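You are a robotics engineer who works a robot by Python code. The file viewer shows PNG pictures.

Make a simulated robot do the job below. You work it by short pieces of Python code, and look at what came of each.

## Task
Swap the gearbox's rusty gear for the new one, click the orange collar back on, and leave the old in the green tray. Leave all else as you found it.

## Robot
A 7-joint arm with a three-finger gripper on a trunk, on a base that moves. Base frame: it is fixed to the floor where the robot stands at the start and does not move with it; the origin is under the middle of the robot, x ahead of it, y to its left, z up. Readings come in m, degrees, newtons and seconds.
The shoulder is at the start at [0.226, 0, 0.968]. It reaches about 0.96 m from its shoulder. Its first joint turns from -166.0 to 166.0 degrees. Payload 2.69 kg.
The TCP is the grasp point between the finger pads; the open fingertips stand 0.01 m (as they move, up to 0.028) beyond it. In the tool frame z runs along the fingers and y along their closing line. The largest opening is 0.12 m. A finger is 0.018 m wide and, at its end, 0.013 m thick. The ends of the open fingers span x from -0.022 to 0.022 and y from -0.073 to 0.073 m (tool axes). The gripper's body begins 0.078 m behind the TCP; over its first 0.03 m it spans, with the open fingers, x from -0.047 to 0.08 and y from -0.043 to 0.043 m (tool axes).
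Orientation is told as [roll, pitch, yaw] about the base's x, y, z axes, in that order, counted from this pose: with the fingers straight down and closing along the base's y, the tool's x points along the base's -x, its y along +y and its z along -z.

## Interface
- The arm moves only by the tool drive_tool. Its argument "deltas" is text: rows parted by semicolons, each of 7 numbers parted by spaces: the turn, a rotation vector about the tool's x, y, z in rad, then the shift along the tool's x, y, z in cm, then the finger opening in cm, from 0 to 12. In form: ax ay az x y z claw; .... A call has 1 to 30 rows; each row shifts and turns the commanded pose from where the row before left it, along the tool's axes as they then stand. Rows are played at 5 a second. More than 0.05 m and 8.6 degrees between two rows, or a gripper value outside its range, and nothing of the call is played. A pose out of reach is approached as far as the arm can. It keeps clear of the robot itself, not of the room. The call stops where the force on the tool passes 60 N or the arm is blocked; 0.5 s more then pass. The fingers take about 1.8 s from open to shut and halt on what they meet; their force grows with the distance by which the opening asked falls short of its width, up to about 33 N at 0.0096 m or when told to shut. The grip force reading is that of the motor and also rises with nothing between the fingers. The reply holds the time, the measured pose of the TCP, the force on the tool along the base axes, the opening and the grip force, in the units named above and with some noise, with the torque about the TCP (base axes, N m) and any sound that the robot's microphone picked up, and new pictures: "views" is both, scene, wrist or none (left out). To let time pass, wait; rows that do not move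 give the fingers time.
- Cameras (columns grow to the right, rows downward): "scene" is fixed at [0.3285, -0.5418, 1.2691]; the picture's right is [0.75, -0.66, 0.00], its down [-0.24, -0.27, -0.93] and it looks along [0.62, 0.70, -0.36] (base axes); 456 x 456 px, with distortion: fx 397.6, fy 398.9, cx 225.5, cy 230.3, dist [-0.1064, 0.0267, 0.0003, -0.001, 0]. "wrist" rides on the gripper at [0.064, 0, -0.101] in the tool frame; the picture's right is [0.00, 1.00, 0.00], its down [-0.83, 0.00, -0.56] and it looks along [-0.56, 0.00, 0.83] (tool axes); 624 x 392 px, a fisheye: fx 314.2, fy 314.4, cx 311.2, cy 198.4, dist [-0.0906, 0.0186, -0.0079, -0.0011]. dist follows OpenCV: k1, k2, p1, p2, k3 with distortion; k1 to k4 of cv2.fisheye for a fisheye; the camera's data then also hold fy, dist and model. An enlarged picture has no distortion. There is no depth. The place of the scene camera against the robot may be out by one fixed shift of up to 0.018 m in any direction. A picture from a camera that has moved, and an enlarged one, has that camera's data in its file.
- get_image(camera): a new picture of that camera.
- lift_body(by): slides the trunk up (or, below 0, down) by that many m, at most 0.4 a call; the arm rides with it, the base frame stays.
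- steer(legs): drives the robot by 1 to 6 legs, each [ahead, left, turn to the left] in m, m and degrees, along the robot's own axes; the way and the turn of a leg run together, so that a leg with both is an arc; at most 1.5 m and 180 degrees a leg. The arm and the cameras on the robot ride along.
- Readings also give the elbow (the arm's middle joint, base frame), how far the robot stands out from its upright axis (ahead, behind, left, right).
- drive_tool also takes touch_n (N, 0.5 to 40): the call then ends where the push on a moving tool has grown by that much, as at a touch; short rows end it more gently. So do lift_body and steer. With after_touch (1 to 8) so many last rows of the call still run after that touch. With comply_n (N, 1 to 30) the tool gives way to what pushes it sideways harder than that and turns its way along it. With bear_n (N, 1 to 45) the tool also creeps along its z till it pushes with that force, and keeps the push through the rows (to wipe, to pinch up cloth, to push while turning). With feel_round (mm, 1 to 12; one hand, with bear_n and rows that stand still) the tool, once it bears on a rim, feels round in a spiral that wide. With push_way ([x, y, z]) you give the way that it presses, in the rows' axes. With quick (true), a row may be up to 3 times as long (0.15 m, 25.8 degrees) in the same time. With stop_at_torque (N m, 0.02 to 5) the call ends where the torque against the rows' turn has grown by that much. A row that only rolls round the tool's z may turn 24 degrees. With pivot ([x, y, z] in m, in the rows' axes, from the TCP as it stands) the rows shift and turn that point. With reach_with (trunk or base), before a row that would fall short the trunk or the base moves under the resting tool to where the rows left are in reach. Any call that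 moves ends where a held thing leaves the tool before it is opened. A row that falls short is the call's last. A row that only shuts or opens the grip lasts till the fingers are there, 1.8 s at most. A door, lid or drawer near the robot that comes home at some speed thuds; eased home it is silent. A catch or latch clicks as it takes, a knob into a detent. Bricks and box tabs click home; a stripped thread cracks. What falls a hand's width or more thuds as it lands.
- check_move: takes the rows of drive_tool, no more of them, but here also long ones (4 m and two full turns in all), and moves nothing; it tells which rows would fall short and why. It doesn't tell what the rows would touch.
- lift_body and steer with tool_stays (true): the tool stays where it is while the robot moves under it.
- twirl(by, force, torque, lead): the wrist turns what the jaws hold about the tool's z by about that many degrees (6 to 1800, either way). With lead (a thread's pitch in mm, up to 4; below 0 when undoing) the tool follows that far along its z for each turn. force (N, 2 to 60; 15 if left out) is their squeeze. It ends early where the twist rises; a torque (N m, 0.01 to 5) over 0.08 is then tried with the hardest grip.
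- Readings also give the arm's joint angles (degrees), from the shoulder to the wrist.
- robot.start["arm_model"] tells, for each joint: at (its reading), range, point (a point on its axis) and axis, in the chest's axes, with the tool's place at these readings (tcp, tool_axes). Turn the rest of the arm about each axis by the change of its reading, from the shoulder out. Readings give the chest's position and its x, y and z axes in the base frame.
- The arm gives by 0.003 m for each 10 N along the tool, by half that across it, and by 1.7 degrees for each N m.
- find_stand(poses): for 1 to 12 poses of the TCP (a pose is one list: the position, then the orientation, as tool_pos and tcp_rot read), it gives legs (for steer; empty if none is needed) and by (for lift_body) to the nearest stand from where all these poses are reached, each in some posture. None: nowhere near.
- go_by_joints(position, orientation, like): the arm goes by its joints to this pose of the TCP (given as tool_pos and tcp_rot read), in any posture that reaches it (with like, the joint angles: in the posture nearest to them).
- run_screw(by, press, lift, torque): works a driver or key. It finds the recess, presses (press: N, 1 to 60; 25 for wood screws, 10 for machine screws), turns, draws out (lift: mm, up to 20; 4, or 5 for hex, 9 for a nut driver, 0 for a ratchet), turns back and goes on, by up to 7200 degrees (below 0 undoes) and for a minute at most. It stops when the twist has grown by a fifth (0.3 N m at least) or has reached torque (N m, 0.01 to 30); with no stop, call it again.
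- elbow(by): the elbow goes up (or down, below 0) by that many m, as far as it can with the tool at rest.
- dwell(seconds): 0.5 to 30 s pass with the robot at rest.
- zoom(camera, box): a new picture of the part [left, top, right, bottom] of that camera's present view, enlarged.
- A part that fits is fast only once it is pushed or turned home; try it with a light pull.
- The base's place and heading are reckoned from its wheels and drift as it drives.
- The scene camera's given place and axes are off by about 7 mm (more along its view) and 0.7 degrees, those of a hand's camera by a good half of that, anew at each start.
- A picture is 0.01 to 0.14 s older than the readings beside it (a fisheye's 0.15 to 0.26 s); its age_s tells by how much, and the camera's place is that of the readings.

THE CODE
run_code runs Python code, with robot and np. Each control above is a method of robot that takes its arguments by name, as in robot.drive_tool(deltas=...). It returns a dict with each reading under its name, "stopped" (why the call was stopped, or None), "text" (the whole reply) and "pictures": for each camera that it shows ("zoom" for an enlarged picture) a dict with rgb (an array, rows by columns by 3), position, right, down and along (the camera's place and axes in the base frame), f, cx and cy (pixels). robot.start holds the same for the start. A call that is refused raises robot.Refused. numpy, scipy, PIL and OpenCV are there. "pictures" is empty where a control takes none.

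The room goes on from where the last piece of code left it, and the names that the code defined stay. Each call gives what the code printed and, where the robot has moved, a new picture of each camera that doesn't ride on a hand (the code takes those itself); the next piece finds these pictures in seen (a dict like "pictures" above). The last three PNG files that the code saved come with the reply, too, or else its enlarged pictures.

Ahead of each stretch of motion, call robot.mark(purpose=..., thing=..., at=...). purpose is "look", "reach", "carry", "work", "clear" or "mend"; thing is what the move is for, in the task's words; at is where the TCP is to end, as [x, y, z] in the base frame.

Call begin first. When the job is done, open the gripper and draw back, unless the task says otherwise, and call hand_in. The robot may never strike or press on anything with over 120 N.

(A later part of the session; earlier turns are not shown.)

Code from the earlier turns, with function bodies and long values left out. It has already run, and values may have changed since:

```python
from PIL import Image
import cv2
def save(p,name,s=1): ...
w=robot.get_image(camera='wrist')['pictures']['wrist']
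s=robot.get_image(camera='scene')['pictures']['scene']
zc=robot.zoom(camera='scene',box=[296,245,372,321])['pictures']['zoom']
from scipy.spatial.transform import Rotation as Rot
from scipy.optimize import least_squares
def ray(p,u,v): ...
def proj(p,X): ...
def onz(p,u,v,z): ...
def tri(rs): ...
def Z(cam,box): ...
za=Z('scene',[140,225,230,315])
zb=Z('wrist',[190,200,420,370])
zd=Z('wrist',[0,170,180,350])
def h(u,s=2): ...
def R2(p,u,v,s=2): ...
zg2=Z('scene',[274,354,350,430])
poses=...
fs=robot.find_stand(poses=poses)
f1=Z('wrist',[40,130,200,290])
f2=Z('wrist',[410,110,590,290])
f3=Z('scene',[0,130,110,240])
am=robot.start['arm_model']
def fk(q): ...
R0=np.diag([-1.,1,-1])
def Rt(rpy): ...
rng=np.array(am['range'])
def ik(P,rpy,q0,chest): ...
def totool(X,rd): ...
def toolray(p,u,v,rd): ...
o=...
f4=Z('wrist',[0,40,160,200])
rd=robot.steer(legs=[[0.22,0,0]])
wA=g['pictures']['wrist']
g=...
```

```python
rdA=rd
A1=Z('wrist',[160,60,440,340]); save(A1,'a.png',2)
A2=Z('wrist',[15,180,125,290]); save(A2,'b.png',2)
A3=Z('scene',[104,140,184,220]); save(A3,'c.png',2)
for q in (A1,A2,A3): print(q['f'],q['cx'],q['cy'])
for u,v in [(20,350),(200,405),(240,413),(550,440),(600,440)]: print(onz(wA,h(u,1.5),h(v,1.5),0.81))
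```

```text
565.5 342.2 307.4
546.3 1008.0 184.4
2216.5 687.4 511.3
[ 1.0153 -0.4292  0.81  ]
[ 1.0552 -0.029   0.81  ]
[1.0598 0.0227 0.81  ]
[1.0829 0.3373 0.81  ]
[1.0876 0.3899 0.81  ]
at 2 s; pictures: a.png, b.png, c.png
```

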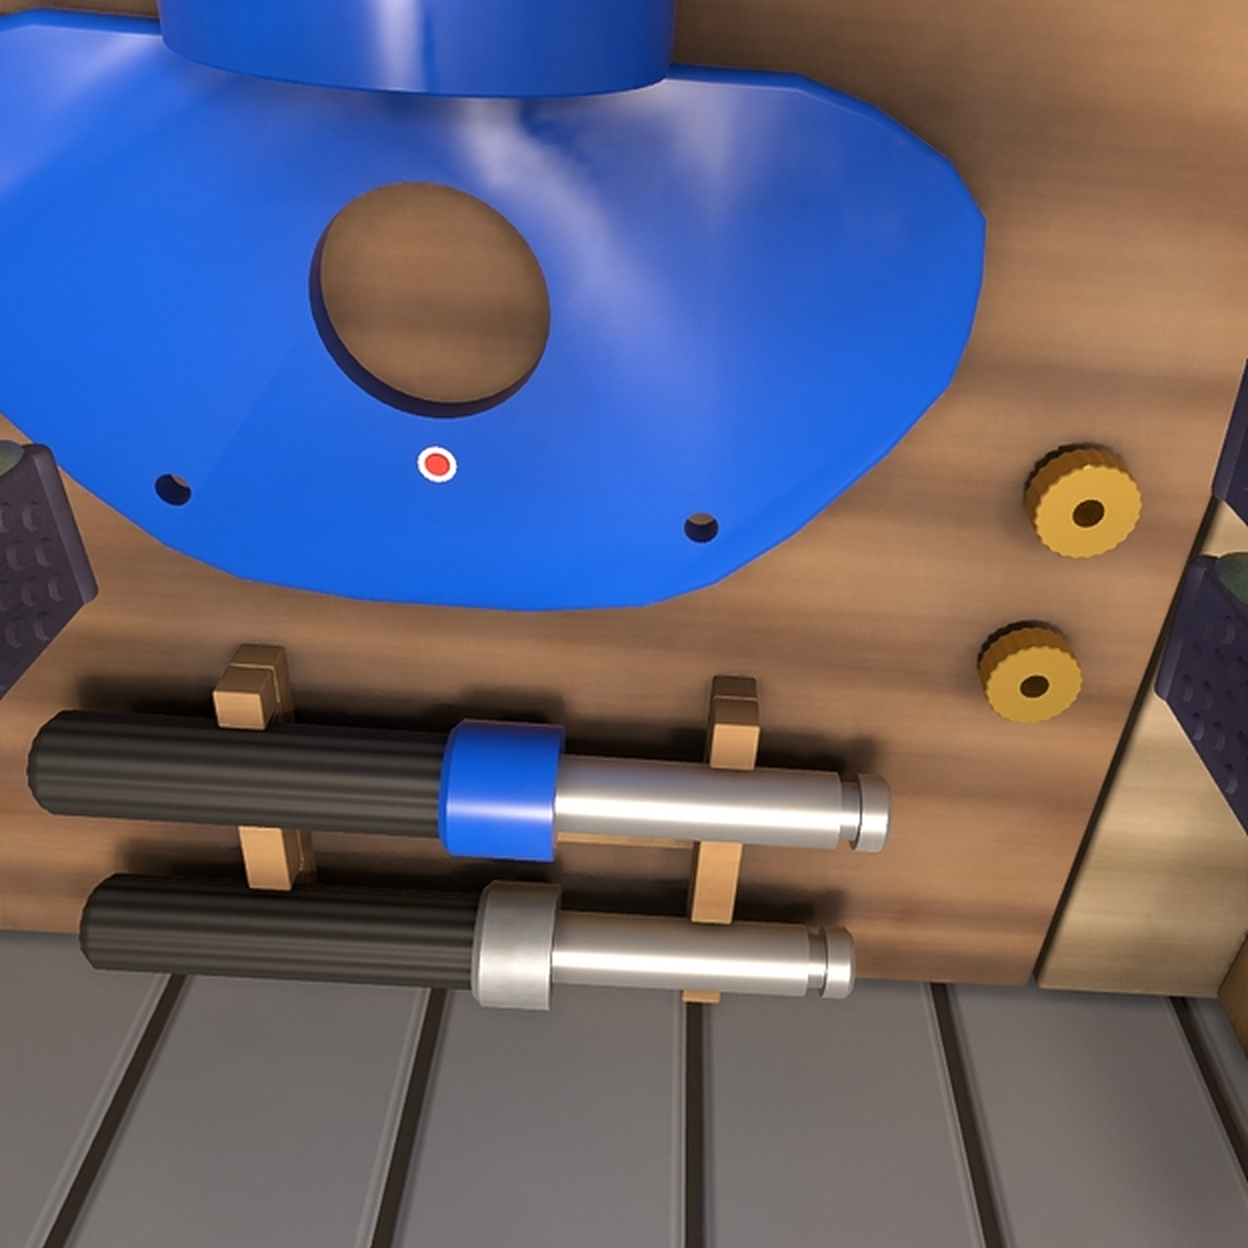

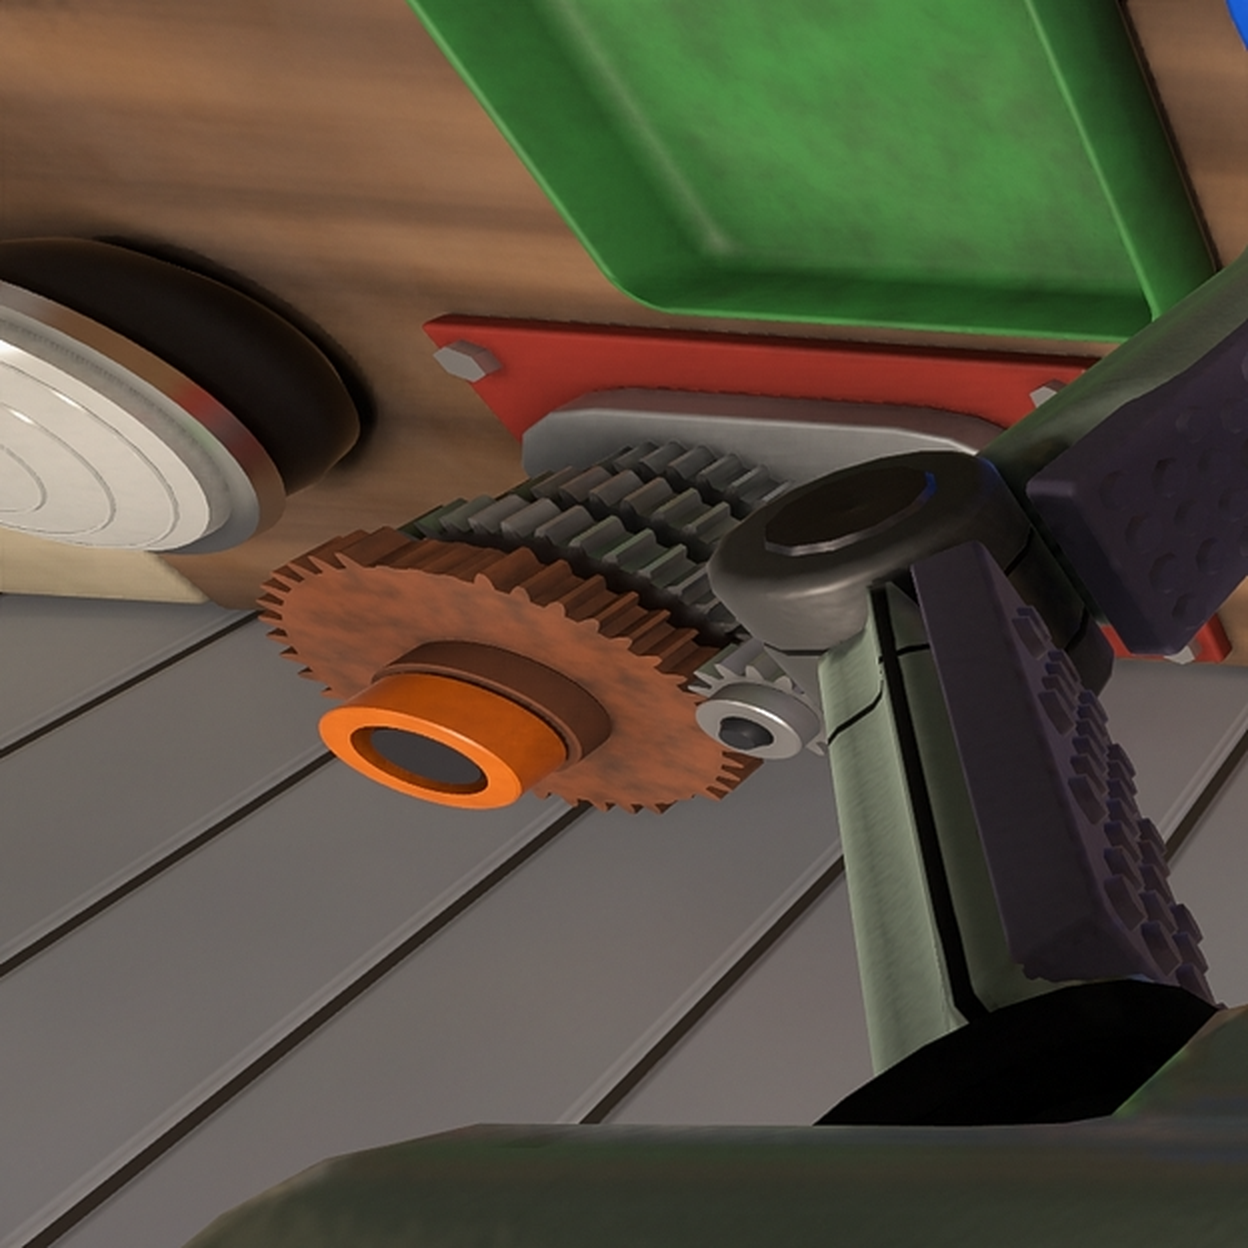

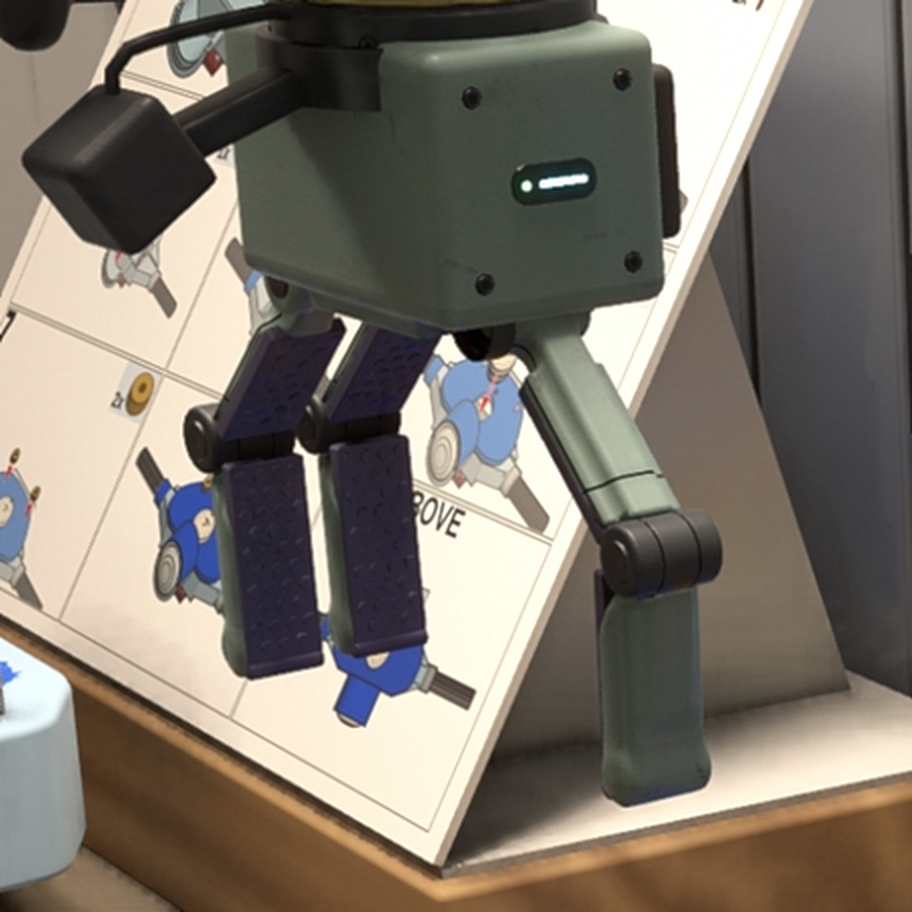

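```python
print('collar',tri([R2(zc,520,260),R2(A2,420,755)]))
print('pin',tri([R2(zc,201,186),R2(A2,737,736)]))
print('dot w-w',tri([R2(zb,442,592),R2(A1,437,464)]),'s-w',tri([R2(za,513,440),R2(A1,437,464)]))
def rows_from(P0,Rc,wps):
    # wps: list of (P,R,claw_cm)
    out=[];P=np.array(P0,float)
    for Pn,Rn,c in wps:
        rv=Rot.from_matrix(Rc.T@Rn).as_rotvec(); d=Rc.T@(np.array(Pn)-P)*100
        out.append(' '.join('%.5f'%x for x in [*rv,*d,c]));P=np.array(Pn,float);Rc=Rn
    return '; '.join(out)
def ease(n):
    t=np.arange(1,n+1)/n
    return 0.35*t+0.65*(0.5-0.5*np.cos(np.pi*t))
def plan(pts,rpy,c0,c1,n,rnd=0.03,start=None):
    P0=np.array(rd['tool_pos']) if start is None else np.array(start[0]);Rc=Rt(rd['tcp_rot'] if start is None else start[1])
    Ps=[P0]+[np.array(p,float) for p in pts]
    path=[Ps[0]]
    for i in range(1,len(Ps)-1):
        a,b,c=Ps[i-1:i+2];r1=min(rnd,np.linalg.norm(b-a)/2);r2_=min(rnd,np.linalg.norm(c-b)/2)
        p=b+(a-b)/np.linalg.norm(a-b)*r1;q=b+(c-b)/np.linalg.norm(c-b)*r2_
        path+=[(1-t)**2*p+2*t*(1-t)*b+t*t*q for t in np.linspace(0,1,12)]
    path=np.array(path+[Ps[-1]]);S=np.r_[0,np.cumsum(np.linalg.norm(np.diff(path,axis=0),axis=1)+1e-12)]
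    rv=np.zeros(3) if rpy is None else Rot.from_matrix(Rt(rpy)@Rc.T).as_rotvec()
    wps=[(np.array([np.interp(a*S[-1],S,path[:,k]) for k in range(3)]),Rot.from_rotvec(rv*a).as_matrix()@Rc,c0+(c1-c0)*min(1,a*1.3)) for a in ease(n)]
    return rows_from(P0,Rc,wps)
def short(r):
    return '\n'.join(l for l in r['text'].split('\n') if not l.startswith(('elbow','trunk','stands','chest axes')))
def drive(rows,**k):
    global rd
    rd=robot.drive_tool(deltas=rows,**k);print(short(rd),'| stopped:',rd['stopped']);return rd
rows=plan([[0.925,-0.085,0.995]],[0,0,0],6.4,6.4,11)
print(robot.check_move(deltas=rows)['text'])
drive(rows)
rdB=rd
wB=robot.get_image(camera='wrist')['pictures']['wrist']; save(wB,'w.png',1.5)
```

```text
collar (array([ 0.9718, -0.1624,  0.9166]), [np.float64(0.0032050420641213336), np.float64(0.003205042064121665)])
pin (array([ 0.9769, -0.0932,  0.9054]), [np.float64(0.002395530752465893), np.float64(0.002395530752465769)])
dot w-w (array([0.8637, 0.1869, 0.8148]), [np.float64(0.0006508805795990727), np.float64(0.0006508805795990341)]) s-w (array([0.8602, 0.1892, 0.822 ]), [np.float64(9.659895951495306e-05), np.float64(9.659895951487951e-05)])
every row is in reach
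t: 4.6
tool_pos: [0.9256, -0.085, 0.9965]
tcp_rot: [0.2, 0.2, 0.2]
force: [-0.3, 0.6, -0.1]
ft_torque: [0.0, -0.03, -0.01]
width: 0.0637
grasp_force: 0.1
joint angles: [-40.6, 115.1, 74.2, 90.1, -116.0, -104.5, -56.5]
joints allow a turn about the tool's z of: [230.0, -120.0]
robot x, y, heading: [0.2187, 0.0011, -0.1]
chest position: [0.3429, -0.0006, 0.968] | stopped: None
at 5 s; pictures: scene, w.png
```

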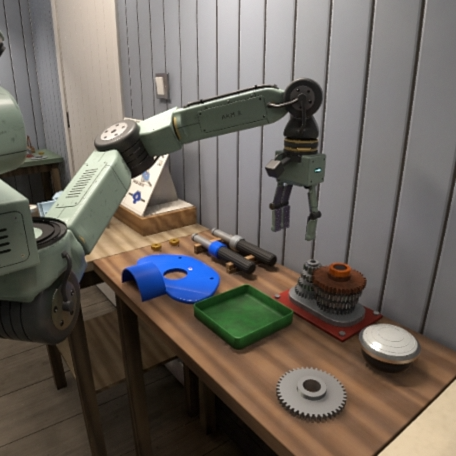

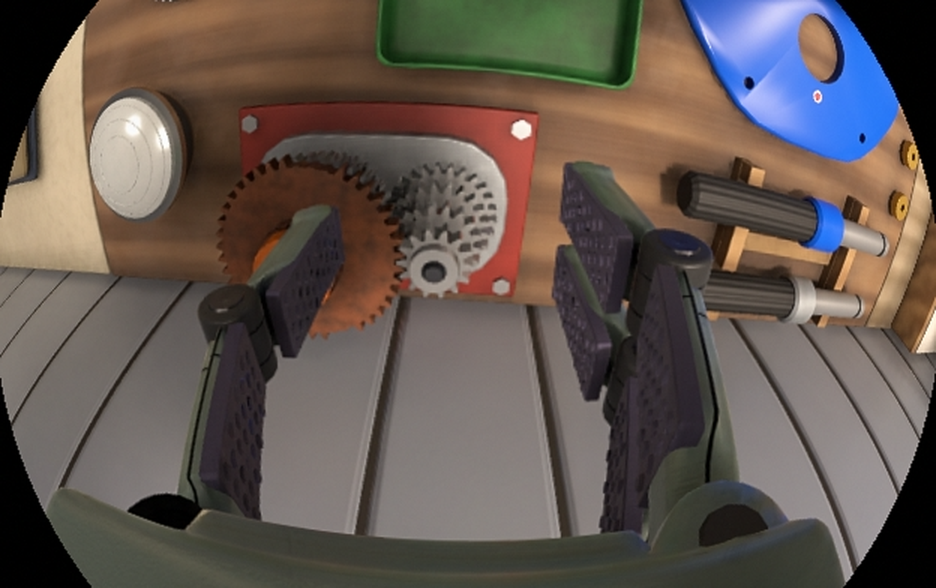

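```python
B1=Z('wrist',[135,45,305,235]); save(B1,'a.png',2)
B2=Z('wrist',[250,60,420,230]); save(B2,'b.png',2)
B3=Z('scene',[256,170,336,250]); save(B3,'c.png',2)
B4=Z('wrist',[480,20,620,160])
for q in (B1,B2,B3): print(q['rgb'].shape,q['f'],q['cx'],q['cy'])
def camR(p): return np.stack([p['right'],p['down'],p['along']],1)
for p,r_ in ((w,robot.start),(wA,rdA),(wB,rdB)):
    print(p['position'],p['position']-r_['tool_pos'],Rot.from_matrix(camR(p)@camR(w).T).as_euler('xyz',degrees=True),r_['tcp_rot'])
    P,R,_=fk(r_['joint angles']);print('   fk',P+r_['chest position'],r_['tool_pos'],Rot.from_matrix(R@R0).as_euler('xyz',degrees=True))
```

```text
(624, 624, 3) 790.8 616.4 516.2
(624, 624, 3) 1008.7 218.4 515.9
(456, 456, 3) 2230.9 -171.3 342.9
[0.5078 0.2543 1.0967] [-0.0663  0.0012  0.1017] [-0.  0. -0.] [0.0, -0.1, 0.0]
   fk [0.5732 0.2545 0.9943] [0.5741, 0.2531, 0.995] [ 0.0964 -0.0036 -0.008 ]
[0.7256 0.2551 1.0954] [-0.0643  0.0014  0.1019] [-0.0017  0.054  -0.0355] [0.0, -0.1, -0.1]
   fk [0.7904 0.253  0.995 ] [0.7899, 0.2537, 0.9935] [ 0.0964 -0.0036 -0.008 ]
[ 0.8613 -0.0852  1.0987] [-0.0643 -0.0002  0.1022] [0.1532 0.2148 0.0593] [0.2, 0.2, 0.2]
   fk [ 0.9264 -0.0857  0.9975] [0.9256, -0.085, 0.9965] [0.215  0.1663 0.1516]
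at 5 s; pictures: a.png, b.png, c.png
```

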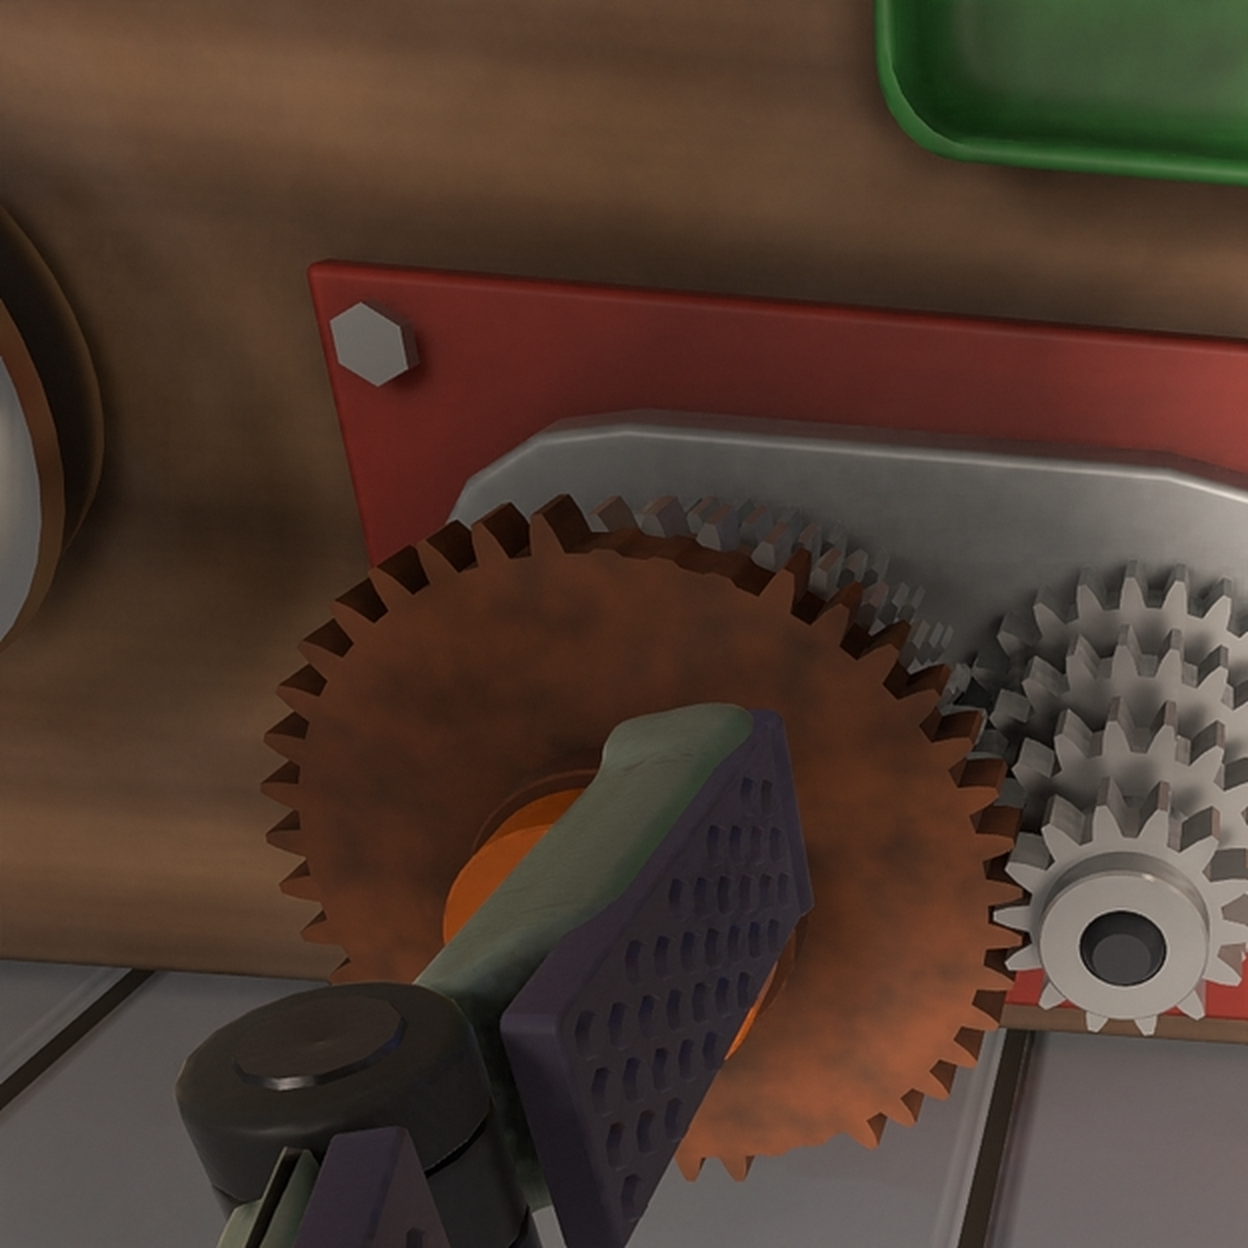

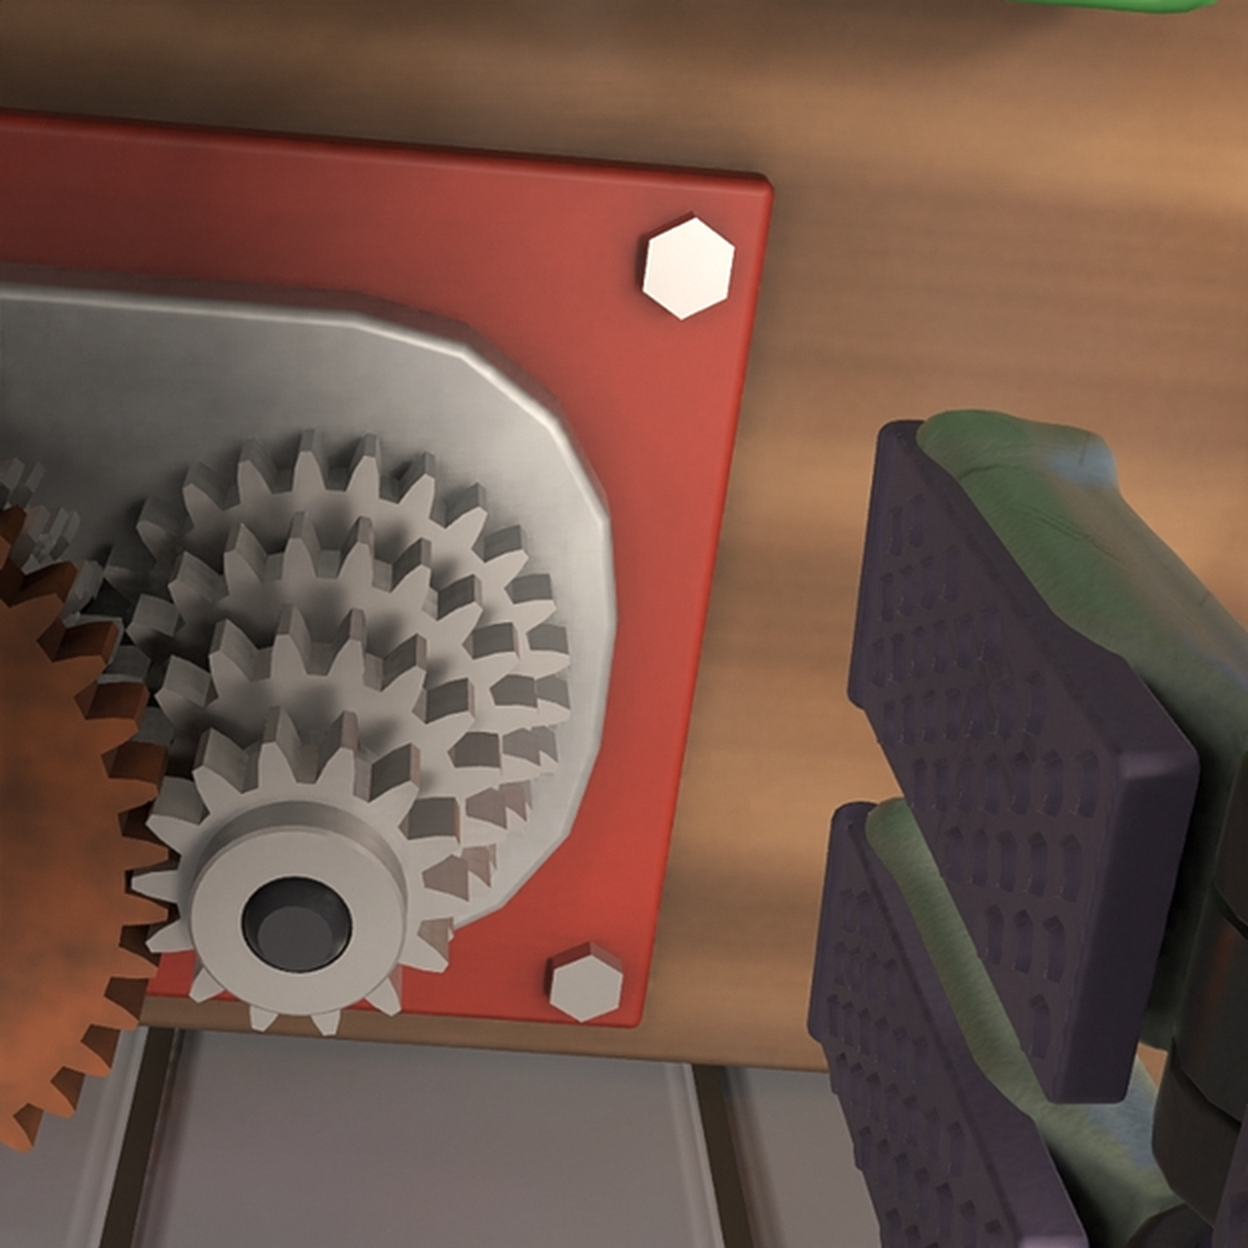

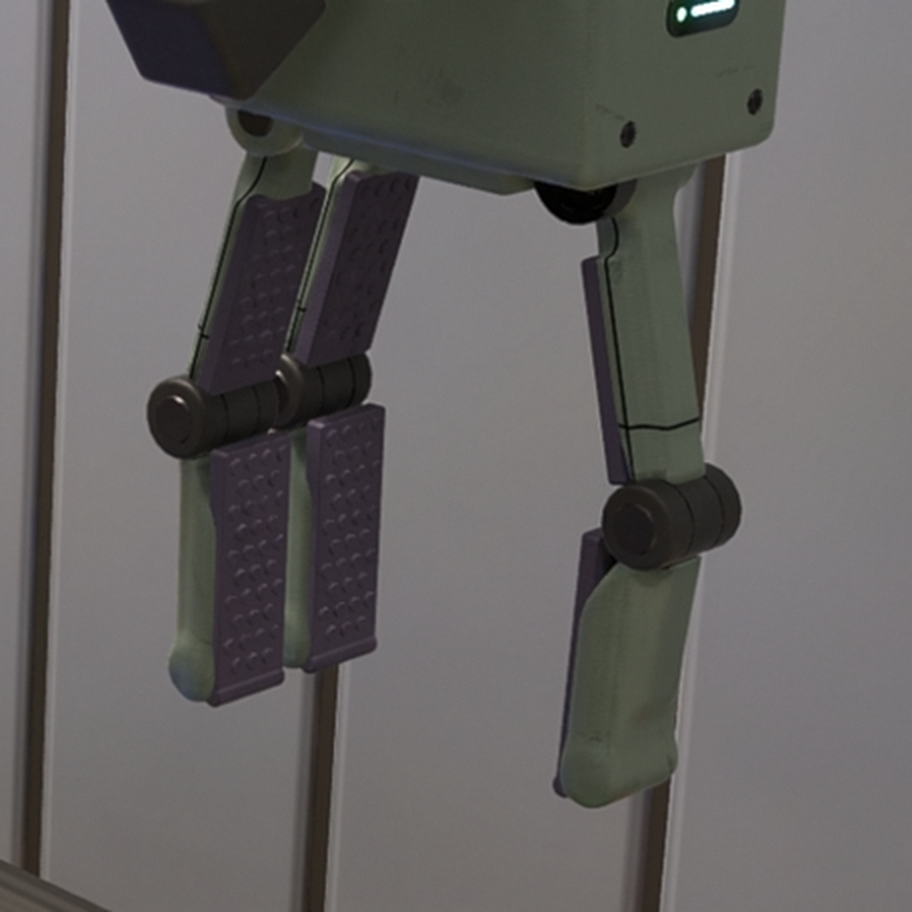

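```python
save(B4,'a.png',2)
S1=Z('scene',[266,275,342,351]); save(S1,'b.png',2)
S2=Z('scene',[314,280,390,356]); save(S2,'c.png',2)
```

```text
at 5 s; pictures: a.png, b.png, c.png
```

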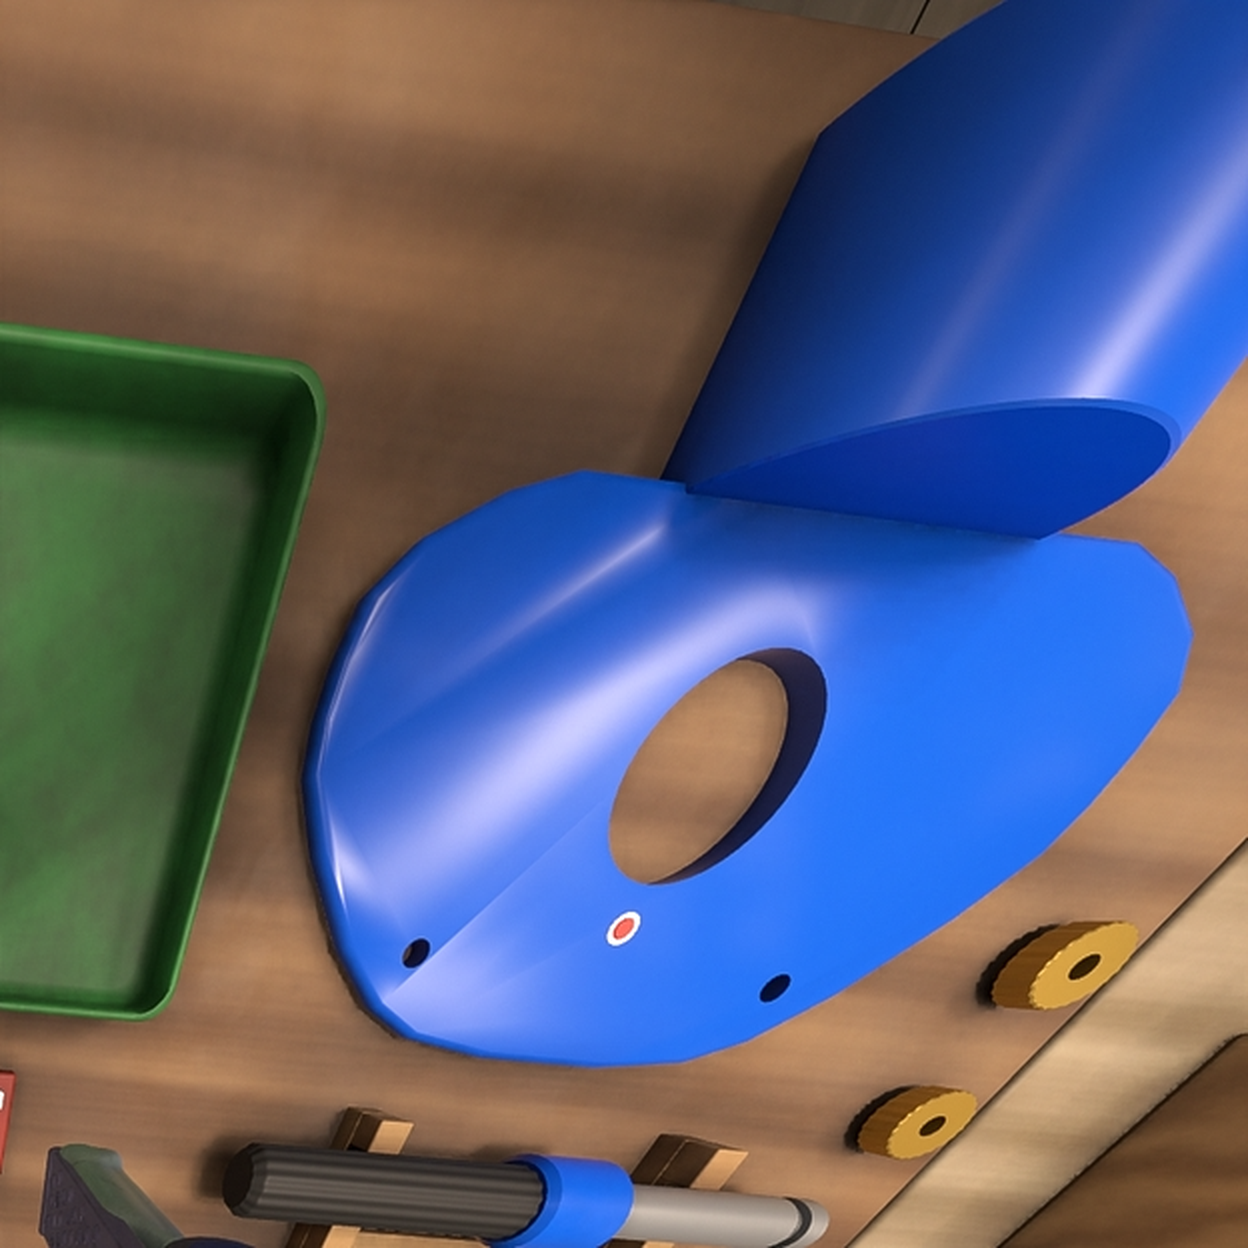

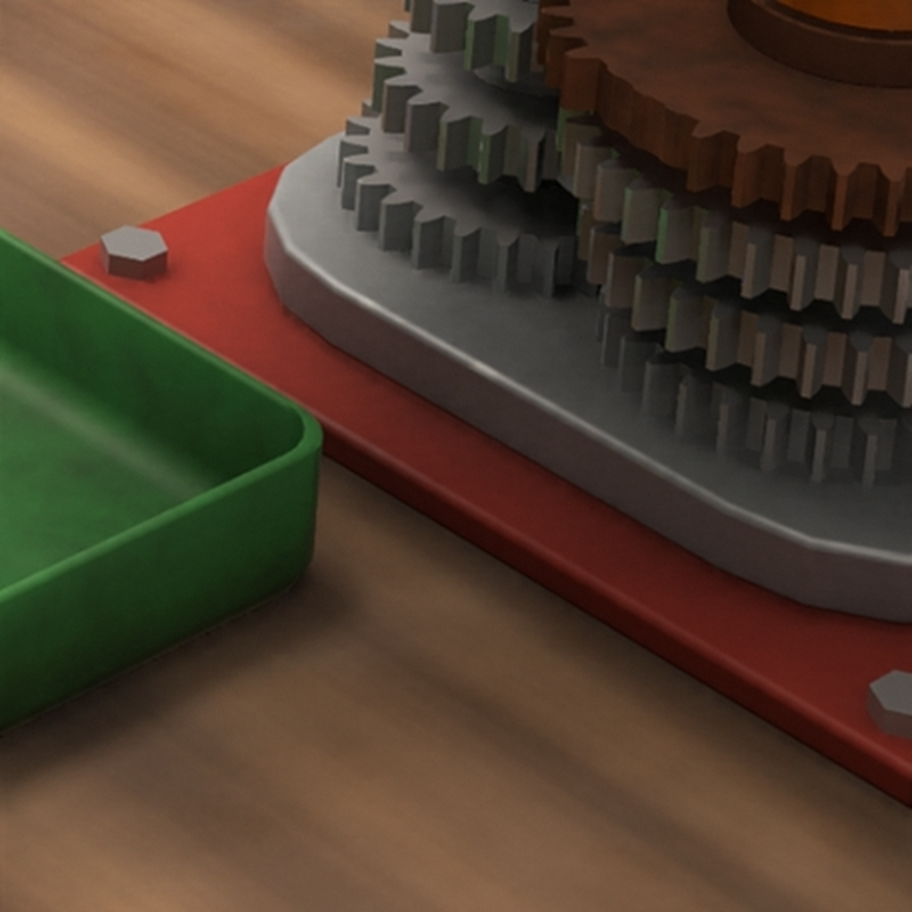

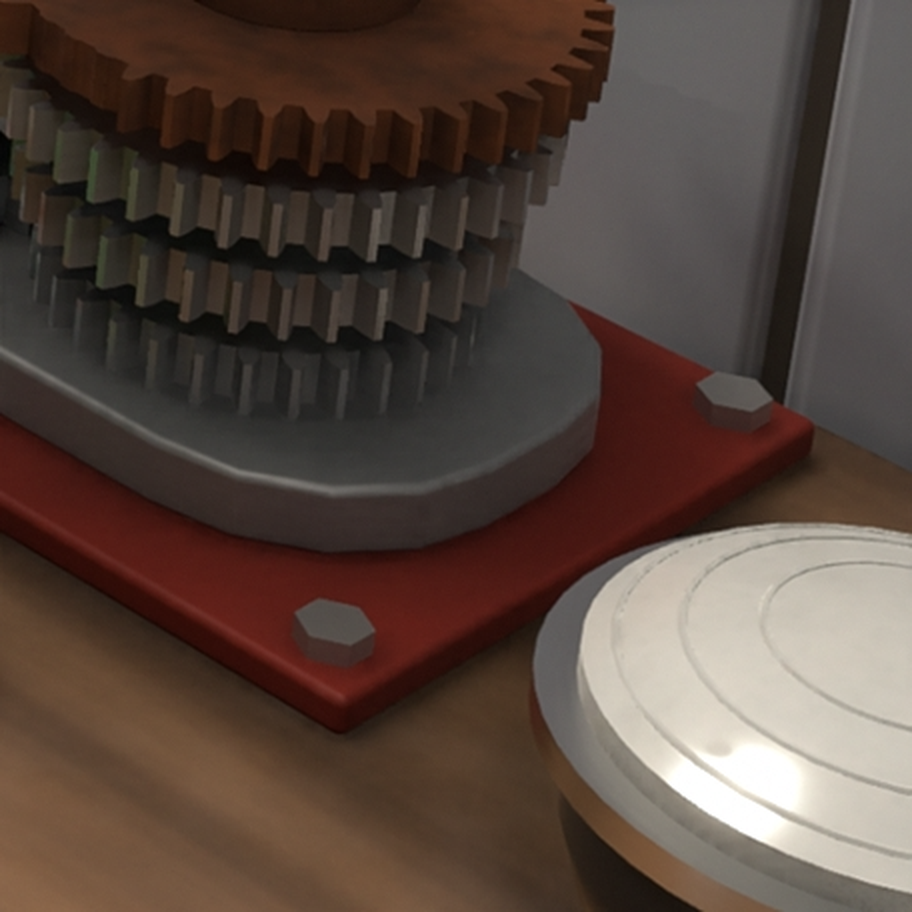

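```python
# nominal wrist camera in tool frame
Rn=np.stack([[0,1,0],[-0.8313,0,-0.5558],[-0.5558,0,0.8313]],1); Rn=Rot.from_matrix(Rn).as_matrix(); tn=np.array([0.064,0,-0.101])
chest0=np.array([0.3427,-0.0006,0.968])
def poseest(r_,p,chest=None):
    P,R,_=fk(r_['joint angles']);P=P+(chest0 if chest is None else chest)
    Rc=Rot.from_matrix(camR(p)@Rn.T).as_matrix()
    Rm=Rot.from_matrix([R,Rc,Rt(r_['tcp_rot'])]).mean().as_matrix()
    Pc=p['position']-Rc@tn
    return (P*2+Pc+np.array(r_['tool_pos']))/4,Rm
PO={'S':poseest(robot.start,w,np.array([0.1256,0,0.968])),'A':poseest(rdA,wA),'B':poseest(rdB,wB)}
PS={'S':(0.003,0.2)}
OBS=[]
def ob(cam,p,s,**pts):
    for k,(u,v) in pts.items():
        d=np.array([(h(u,s)-p['cx'])/p['f'],(h(v,s)-p['cy'])/p['f'],1]);OBS.append((cam,k,d/np.linalg.norm(d)))
ob('scene',za,2,dot=(513,440),holeL=(409,328),holeR=(728,536),nut1=(167,201),nut2=(350,153))
ob('scene',zc,2,collar=(520,260),pin=(201,186));ob('scene',S1,2,bFL=(133,242));ob('scene',S2,2,bFR=(334,622),bBR=(734,391));ob('scene',zg2,2,gear=(445,371))
ob('S',zb,2,dot=(442,592),holeL=(675,633),holeR=(207,607),nut1=(1017,632),nut2=(978,747));ob('S',zd,2,gear=(356,161));ob('S',f1,1.5,bFL=(686,767),bBL=(739,881))
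ob('A',A1,2,dot=(437,464),holeR=(173,489),holeL=(701,527),nut1=(1088,513),nut2=(1034,686));ob('A',A2,2,collar=(420,756),pin=(737,736),bFR=(459,363))
ob('B',B1,2,bFR=(370,344));ob('B',B2,2,bFL=(689,268),bBL=(586,988),pin=(295,938));ob('B',B4,2,dot=(623,928),holeR=(416,953),holeL=(775,988),nut1=(1084,966),nut2=(932,1126))
FOBS=[]
FX={'l1':(0.009,-1),'l2':(-0.009,-1),'r1':(0.022,1),'r2':(0.004,1),'r3':(-0.004,1),'r4':(-0.022,1)}
def fob(cam,pose,wd,p,s,**pts):
    for k,(u,v) in pts.items():
        d=np.array([(h(u,s)-p['cx'])/p['f'],(h(v,s)-p['cy'])/p['f'],1]);FOBS.append((cam,pose,wd,k,d/np.linalg.norm(d)))
fob('w','S',0.1198,f1,1.5,l1=(772,277),l2=(809,391));fob('w','S',0.1198,f2,1.5,r1=(138,263),r2=(106,374),r3=(92,421),r4=(67,510))
fob('w','B',0.0637,B1,2,l1=(777,712),l2=(813,908));fob('w','B',0.0637,B2,2,r1=(881,423),r2=(849,696),r3=(835,804),r4=(808,1030))
fob('scene','S',0.1198,f3,2,r1=(316,727),r2=(383,716),r3=(414,706),r4=(481,695))
fob('scene','A',0.1198,A3,2,r1=(248,677),r2=(322,664),r3=(356,655),r4=(427,643))
fob('scene','B',0.0637,B3,2,r1=(214,705),r2=(284,681),r3=(309,672),r4=(377,648))
sP=np.array(s['position']);sR=Rot.from_matrix(camR(s)).as_matrix()
def BA(verbose=True):
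    global CAL
    names=sorted({o[1] for o in OBS});pn=list(PO);ws=sorted({o[2] for o in FOBS})
    def unpack(x):
        C={'tw':tn+x[0:3],'Rw':Rot.from_rotvec(x[3:6]).as_matrix()@Rn,'sP':sP+x[6:9],'sR':Rot.from_rotvec(x[9:12]).as_matrix()@sR,'dy':x[12]}
        i=13;C['po']={}
        for k in pn: C['po'][k]=(PO[k][0]+x[i:i+3],Rot.from_rotvec(x[i+3:i+6]).as_matrix()@PO[k][1]);i+=6
        C['ext']=dict(zip(ws,x[i:i+len(ws)]));i+=len(ws)
        C['X']=dict(zip(names,x[i:].reshape(-1,3)));return C
    def cam(C,k):
        if k=='scene': return C['sP'],C['sR']
        P,R=C['po'][k];return P+R@C['tw'],R@C['Rw']
    def f(x,lab=False):
        C=unpack(x);res=[x[0:3]/0.004,x[3:6]/np.radians(0.5),x[6:9]/0.012,x[9:12]/np.radians(0.7),[x[12]/0.001]];L=[]
        for j,k in enumerate(pn):
            a,b=PS.get(k,(0.0005,0.08));res+=[x[13+6*j:16+6*j]/a,x[16+6*j:19+6*j]/np.radians(b)]
        res.append([(C['ext'][0.1198]-0.0098)/0.0005])
        for c,k,d in OBS:
            o,R=cam(C,c);v=R.T@(C['X'][k]-o);e=v/np.linalg.norm(v)-d;res.append(e/(0.0004 if c=='scene' else 0.001));L.append((c,k,np.linalg.norm(e)*np.linalg.norm(v)*1000))
        for c,p_,wd,k,d in FOBS:
            P,R=C['po'][p_];X=P+R@np.array([FX[k][0],FX[k][1]*(wd/2+C['dy']),C['ext'][wd]])
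            o,R=cam(C,'scene' if c=='scene' else p_);v=R.T@(X-o);e=v/np.linalg.norm(v)-d;res.append(e*np.linalg.norm(v)/(0.0007 if c=='scene' else 0.0003));L.append((c+p_,k,np.linalg.norm(e)*np.linalg.norm(v)*1000))
        return L if lab else np.concatenate(res)
    x0=np.r_[np.zeros(13+6*len(pn)),np.full(len(ws),0.02),np.tile([0.9,0,0.82],len(names))]
    so=least_squares(f,x0,x_scale=0.001);CAL=unpack(so.x)
    if verbose:
        print('cost',so.cost,'wrist',so.x[:3],np.degrees(so.x[3:6]),'scene',so.x[6:9],np.degrees(so.x[9:12]),'dy',so.x[12]);print(CAL['ext'])
        for k in pn: print(k,CAL['po'][k][0],CAL['po'][k][0]-PO[k][0])
        for k,v in CAL['X'].items(): print(k,v)
        print([(a,b,round(float(c),1)) for a,b,c in f(so.x,True) if c>0.5])
BA()
```

```text
cost 18.842147734231666 wrist [-0.0051  0.0061  0.0043] [0.3753 0.1934 0.1146] scene [ 0.0034 -0.0009 -0.0107] [-0.0414 -0.1903 -0.0738] dy 0.0003719095370659386
{0.0637: np.float64(0.025861206272230836), 0.1198: np.float64(0.00971439998278485)}
S [0.5761 0.2538 0.9941] [ 0.0029  0.0001 -0.0011]
A [0.79   0.2536 0.9946] [-0.0001 -0.0001  0.0002]
B [ 0.9258 -0.0851  0.9971] [-0.      0.0001 -0.0001]
bBL [ 1.0437 -0.0558  0.8126]
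bBR [11.1863  4.2795 -5.6782]
bFL [ 0.9302 -0.0465  0.8125]
bFR [ 0.9161 -0.2236  0.8122]
collar [ 0.9772 -0.1653  0.9108]
dot [0.8679 0.1895 0.811 ]
gear [ 0.7526 -0.2748  0.8189]
holeL [0.8876 0.262  0.8109]
holeR [0.876  0.1148 0.8107]
nut1 [0.88   0.3686 0.8158]
nut2 [0.9397 0.3639 0.816 ]
pin [ 0.983  -0.0959  0.8988]
[('A', 'collar', 0.8), ('A', 'bFR', 0.6), ('sceneS', 'r2', 0.7), ('sceneS', 'r3', 0.6), ('sceneA', 'r2', 0.5), ('sceneA', 'r4', 0.7), ('sceneB', 'r2', 0.6), ('sceneB', 'r4', 0.8)]
at 5 s; pictures: none, as the robot has not moved
```

```python
OBS=[o for o in OBS if o[1]!='bBR']
def cal(p,k):
    q=dict(p)
    if isinstance(k,str) and k=='scene': o,R=CAL['sP'],CAL['sR']
    else:
        P,R=CAL['po'][k] if isinstance(k,str) else k;o,R=P+R@CAL['tw'],R@CAL['Rw']
    q.update(position=o,right=R[:,0],down=R[:,1],along=R[:,2]);return q
def circ(c,r,z,n=90):
    a=np.linspace(0,2*np.pi,n,endpoint=False);return np.stack([c[0]+r*np.cos(a),c[1]+r*np.sin(a),np.full(n,z)],1)
def overlay(p,sets,name,s=2,gain=1):
    im=np.array(Image.fromarray(np.clip(p['rgb']*float(gain),0,255).astype(np.uint8)).resize((int(p['rgb'].shape[1]*s),int(p['rgb'].shape[0]*s)),Image.LANCZOS))
    cols=[(0,255,0),(0,255,255),(255,0,255),(255,255,0),(80,120,255),(255,0,0)]
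    for i,X in enumerate(sets):
        for u,v in proj(p,X): cv2.circle(im,(int(round(((u+.5)*s-.5)*8)),int(round(((v+.5)*s-.5)*8))),8,cols[i%6],-1,cv2.LINE_AA,3)
    Image.fromarray(im).save(name)
def zat(p,u,v,c,r,s=2,far=False):
    o,d=R2(p,u,v,s);oc=o[:2]-c[:2];a=d[:2]@d[:2];b=oc@d[:2];cc=oc@oc-r*r
    t=(-b+(1 if far else -1)*np.sqrt(b*b-a*cc))/a;return (o+t*d)[2]
def rad(p,u,v,c,s=2):
    o,d=R2(p,u,v,s);e=d[:2]/np.linalg.norm(d[:2]);oc=c[:2]-o[:2];return e[0]*oc[1]-e[1]*oc[0]
q=cal(zc,'scene');C=CAL['X']['collar']
print('collar r',rad(q,391,270,C),rad(q,646,295,C),'bore',rad(q,434,256,C),rad(q,607,270,C),'hub r',rad(q,374,345,C),rad(q,650,365,C),'gear',rad(q,187,350,C),rad(q,839,425,C))
print('collar top/bot',zat(q,520,322,C,0.021),zat(q,517,381,C,0.021),'hub',zat(q,515,391,C,0.023),zat(q,512,435,C,0.023),'teeth',zat(q,535,529,C,0.055),zat(q,531,585,C,0.055))
overlay(q,[circ(C,0.0213,0.9108),circ(C,0.0145,0.9108),circ(C,0.0213,0.8995),circ(C,0.0233,0.8985),circ(C,0.0233,0.8900),circ(C,0.055,0.8900)],'a.png')
q=cal(zg2,'scene');G=CAL['X']['gear']
print('hub r',rad(q,273,375,G),rad(q,617,410,G),'bore',rad(q,338,360,G),rad(q,552,385,G))
print('hub',zat(q,450,497,G,0.0233),zat(q,447,545,G,0.0233),'teeth',zat(q,439,736,G,0.055),zat(q,435,795,G,0.055))
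overlay(q,[circ(G,0.0233,G[2]),circ(G,0.0146,G[2]),circ(G,0.0233,G[2]-0.008),circ(G,0.055,G[2]-0.008),circ(G,0.055,G[2]-0.019)],'b.png')
```

```text
collar r -0.02092725761571762 0.021178893964162115 bore -0.014066991972390142 0.01440077347644142 hub r -0.02242666340168592 0.0232801416506071 gear -0.05395160130270782 0.05459648451054566
collar top/bot 0.9095288875784072 0.8985493700561995 hub 0.8976473377170197 0.889379952501135 teeth 0.8892171271574456 0.8789149133756134
hub r -0.02278585630557975 0.022905762226078957 bore -0.014269765747644964 0.014165101404175373
hub 0.8190364089903173 0.8109750034273002 teeth 0.8103692901694572 0.8006566340326384
at 5 s; pictures: a.png, b.png
```

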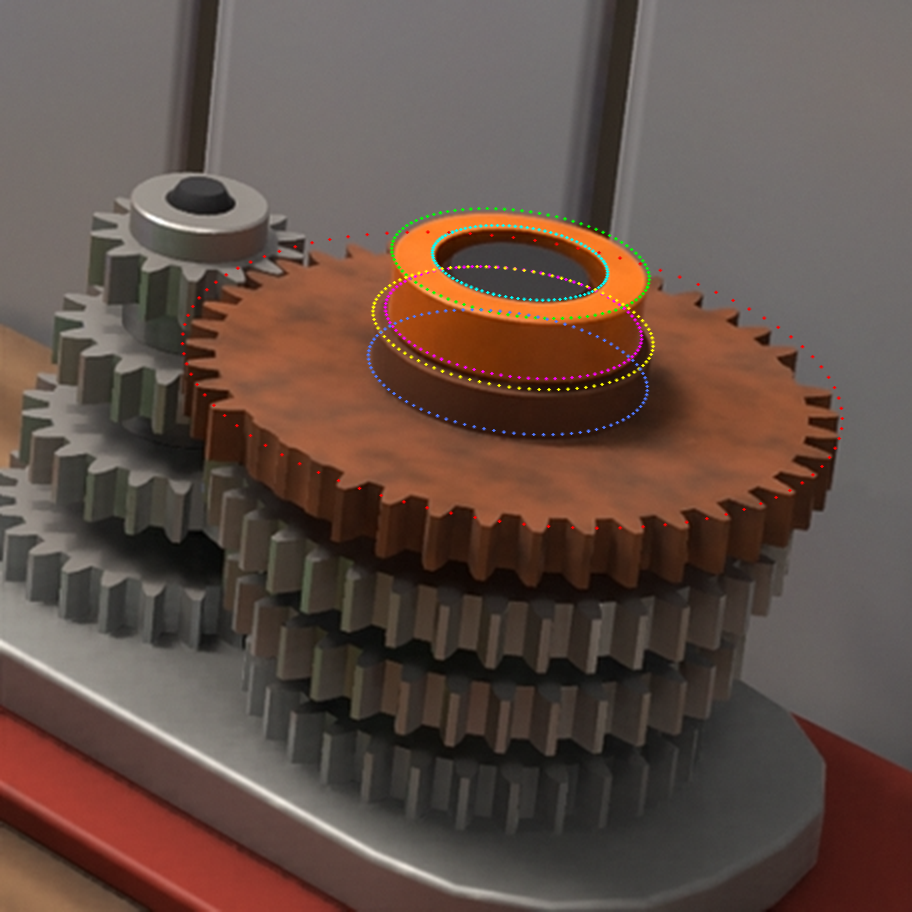

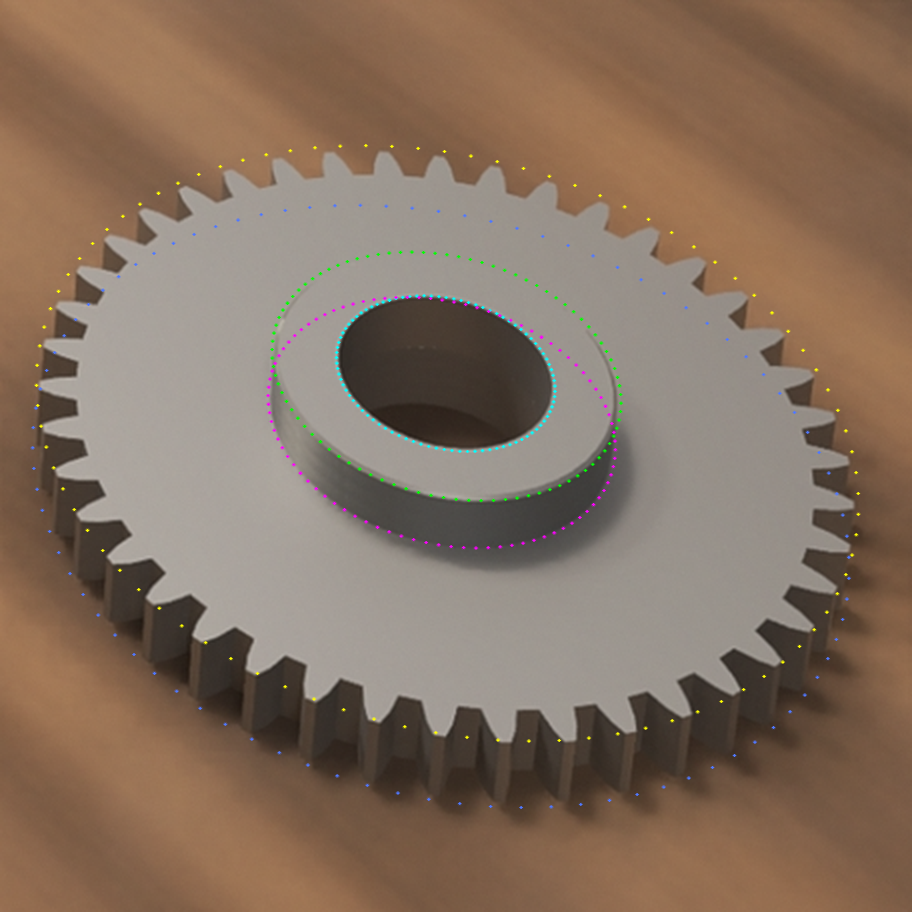

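```python
rows=plan([[0.9772,-0.1653,0.975],[0.9772,-0.1653,0.948]],[0,0,0],6.4,6.4,8,rnd=0.04,start=(CAL['po']['B'][0],Rot.from_matrix(CAL['po']['B'][1]@R0).as_euler('xyz',degrees=True)))
print(robot.check_move(deltas=rows)['text'])
drive(rows)
def look():
    global wc,pe
    wc=robot.get_image(camera='wrist')['pictures']['wrist'];pe=poseest(rd,wc,np.r_[chest0[:2],0.968+(0.068-rd['trunk travel left (down, up)'][1])])
    print('pose est',pe[0],Rot.from_matrix(pe[1]@R0).as_euler('xyz',degrees=True),'trunk',rd['trunk travel left (down, up)']);return wc
look();PO['C']=pe;rdC=rd
save(wc,'w.png',1.5)
C1=Z('wrist',[170,40,420,290]);C2=Z('scene',[296,228,376,308])
overlay(cal(C1,pe),[circ(C,0.021,0.9098),circ(C,0.0142,0.9098)],'a.png');save(C2,'b.png',2)
```

```text
every row is in reach
t: 6.5
tool_pos: [0.9789, -0.1655, 0.9476]
tcp_rot: [-0.2, -0.1, 0.0]
force: [-0.5, -0.2, 0.2]
ft_torque: [-0.02, -0.01, -0.01]
width: 0.0637
grasp_force: 0.0
joint angles: [-25.5, 111.4, 82.5, 79.1, -110.0, -100.7, -57.0]
joints allow a turn about the tool's z of: [230.0, -120.0]
robot x, y, heading: [0.2187, 0.0011, -0.1]
chest position: [0.343, -0.0007, 0.9679] | stopped: None
pose est [ 0.9786 -0.1651  0.9476] [-0.168  -0.0699  0.1298] trunk [-0.545, 0.068]
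at 7 s; pictures: scene, w.png, a.png, b.png
```

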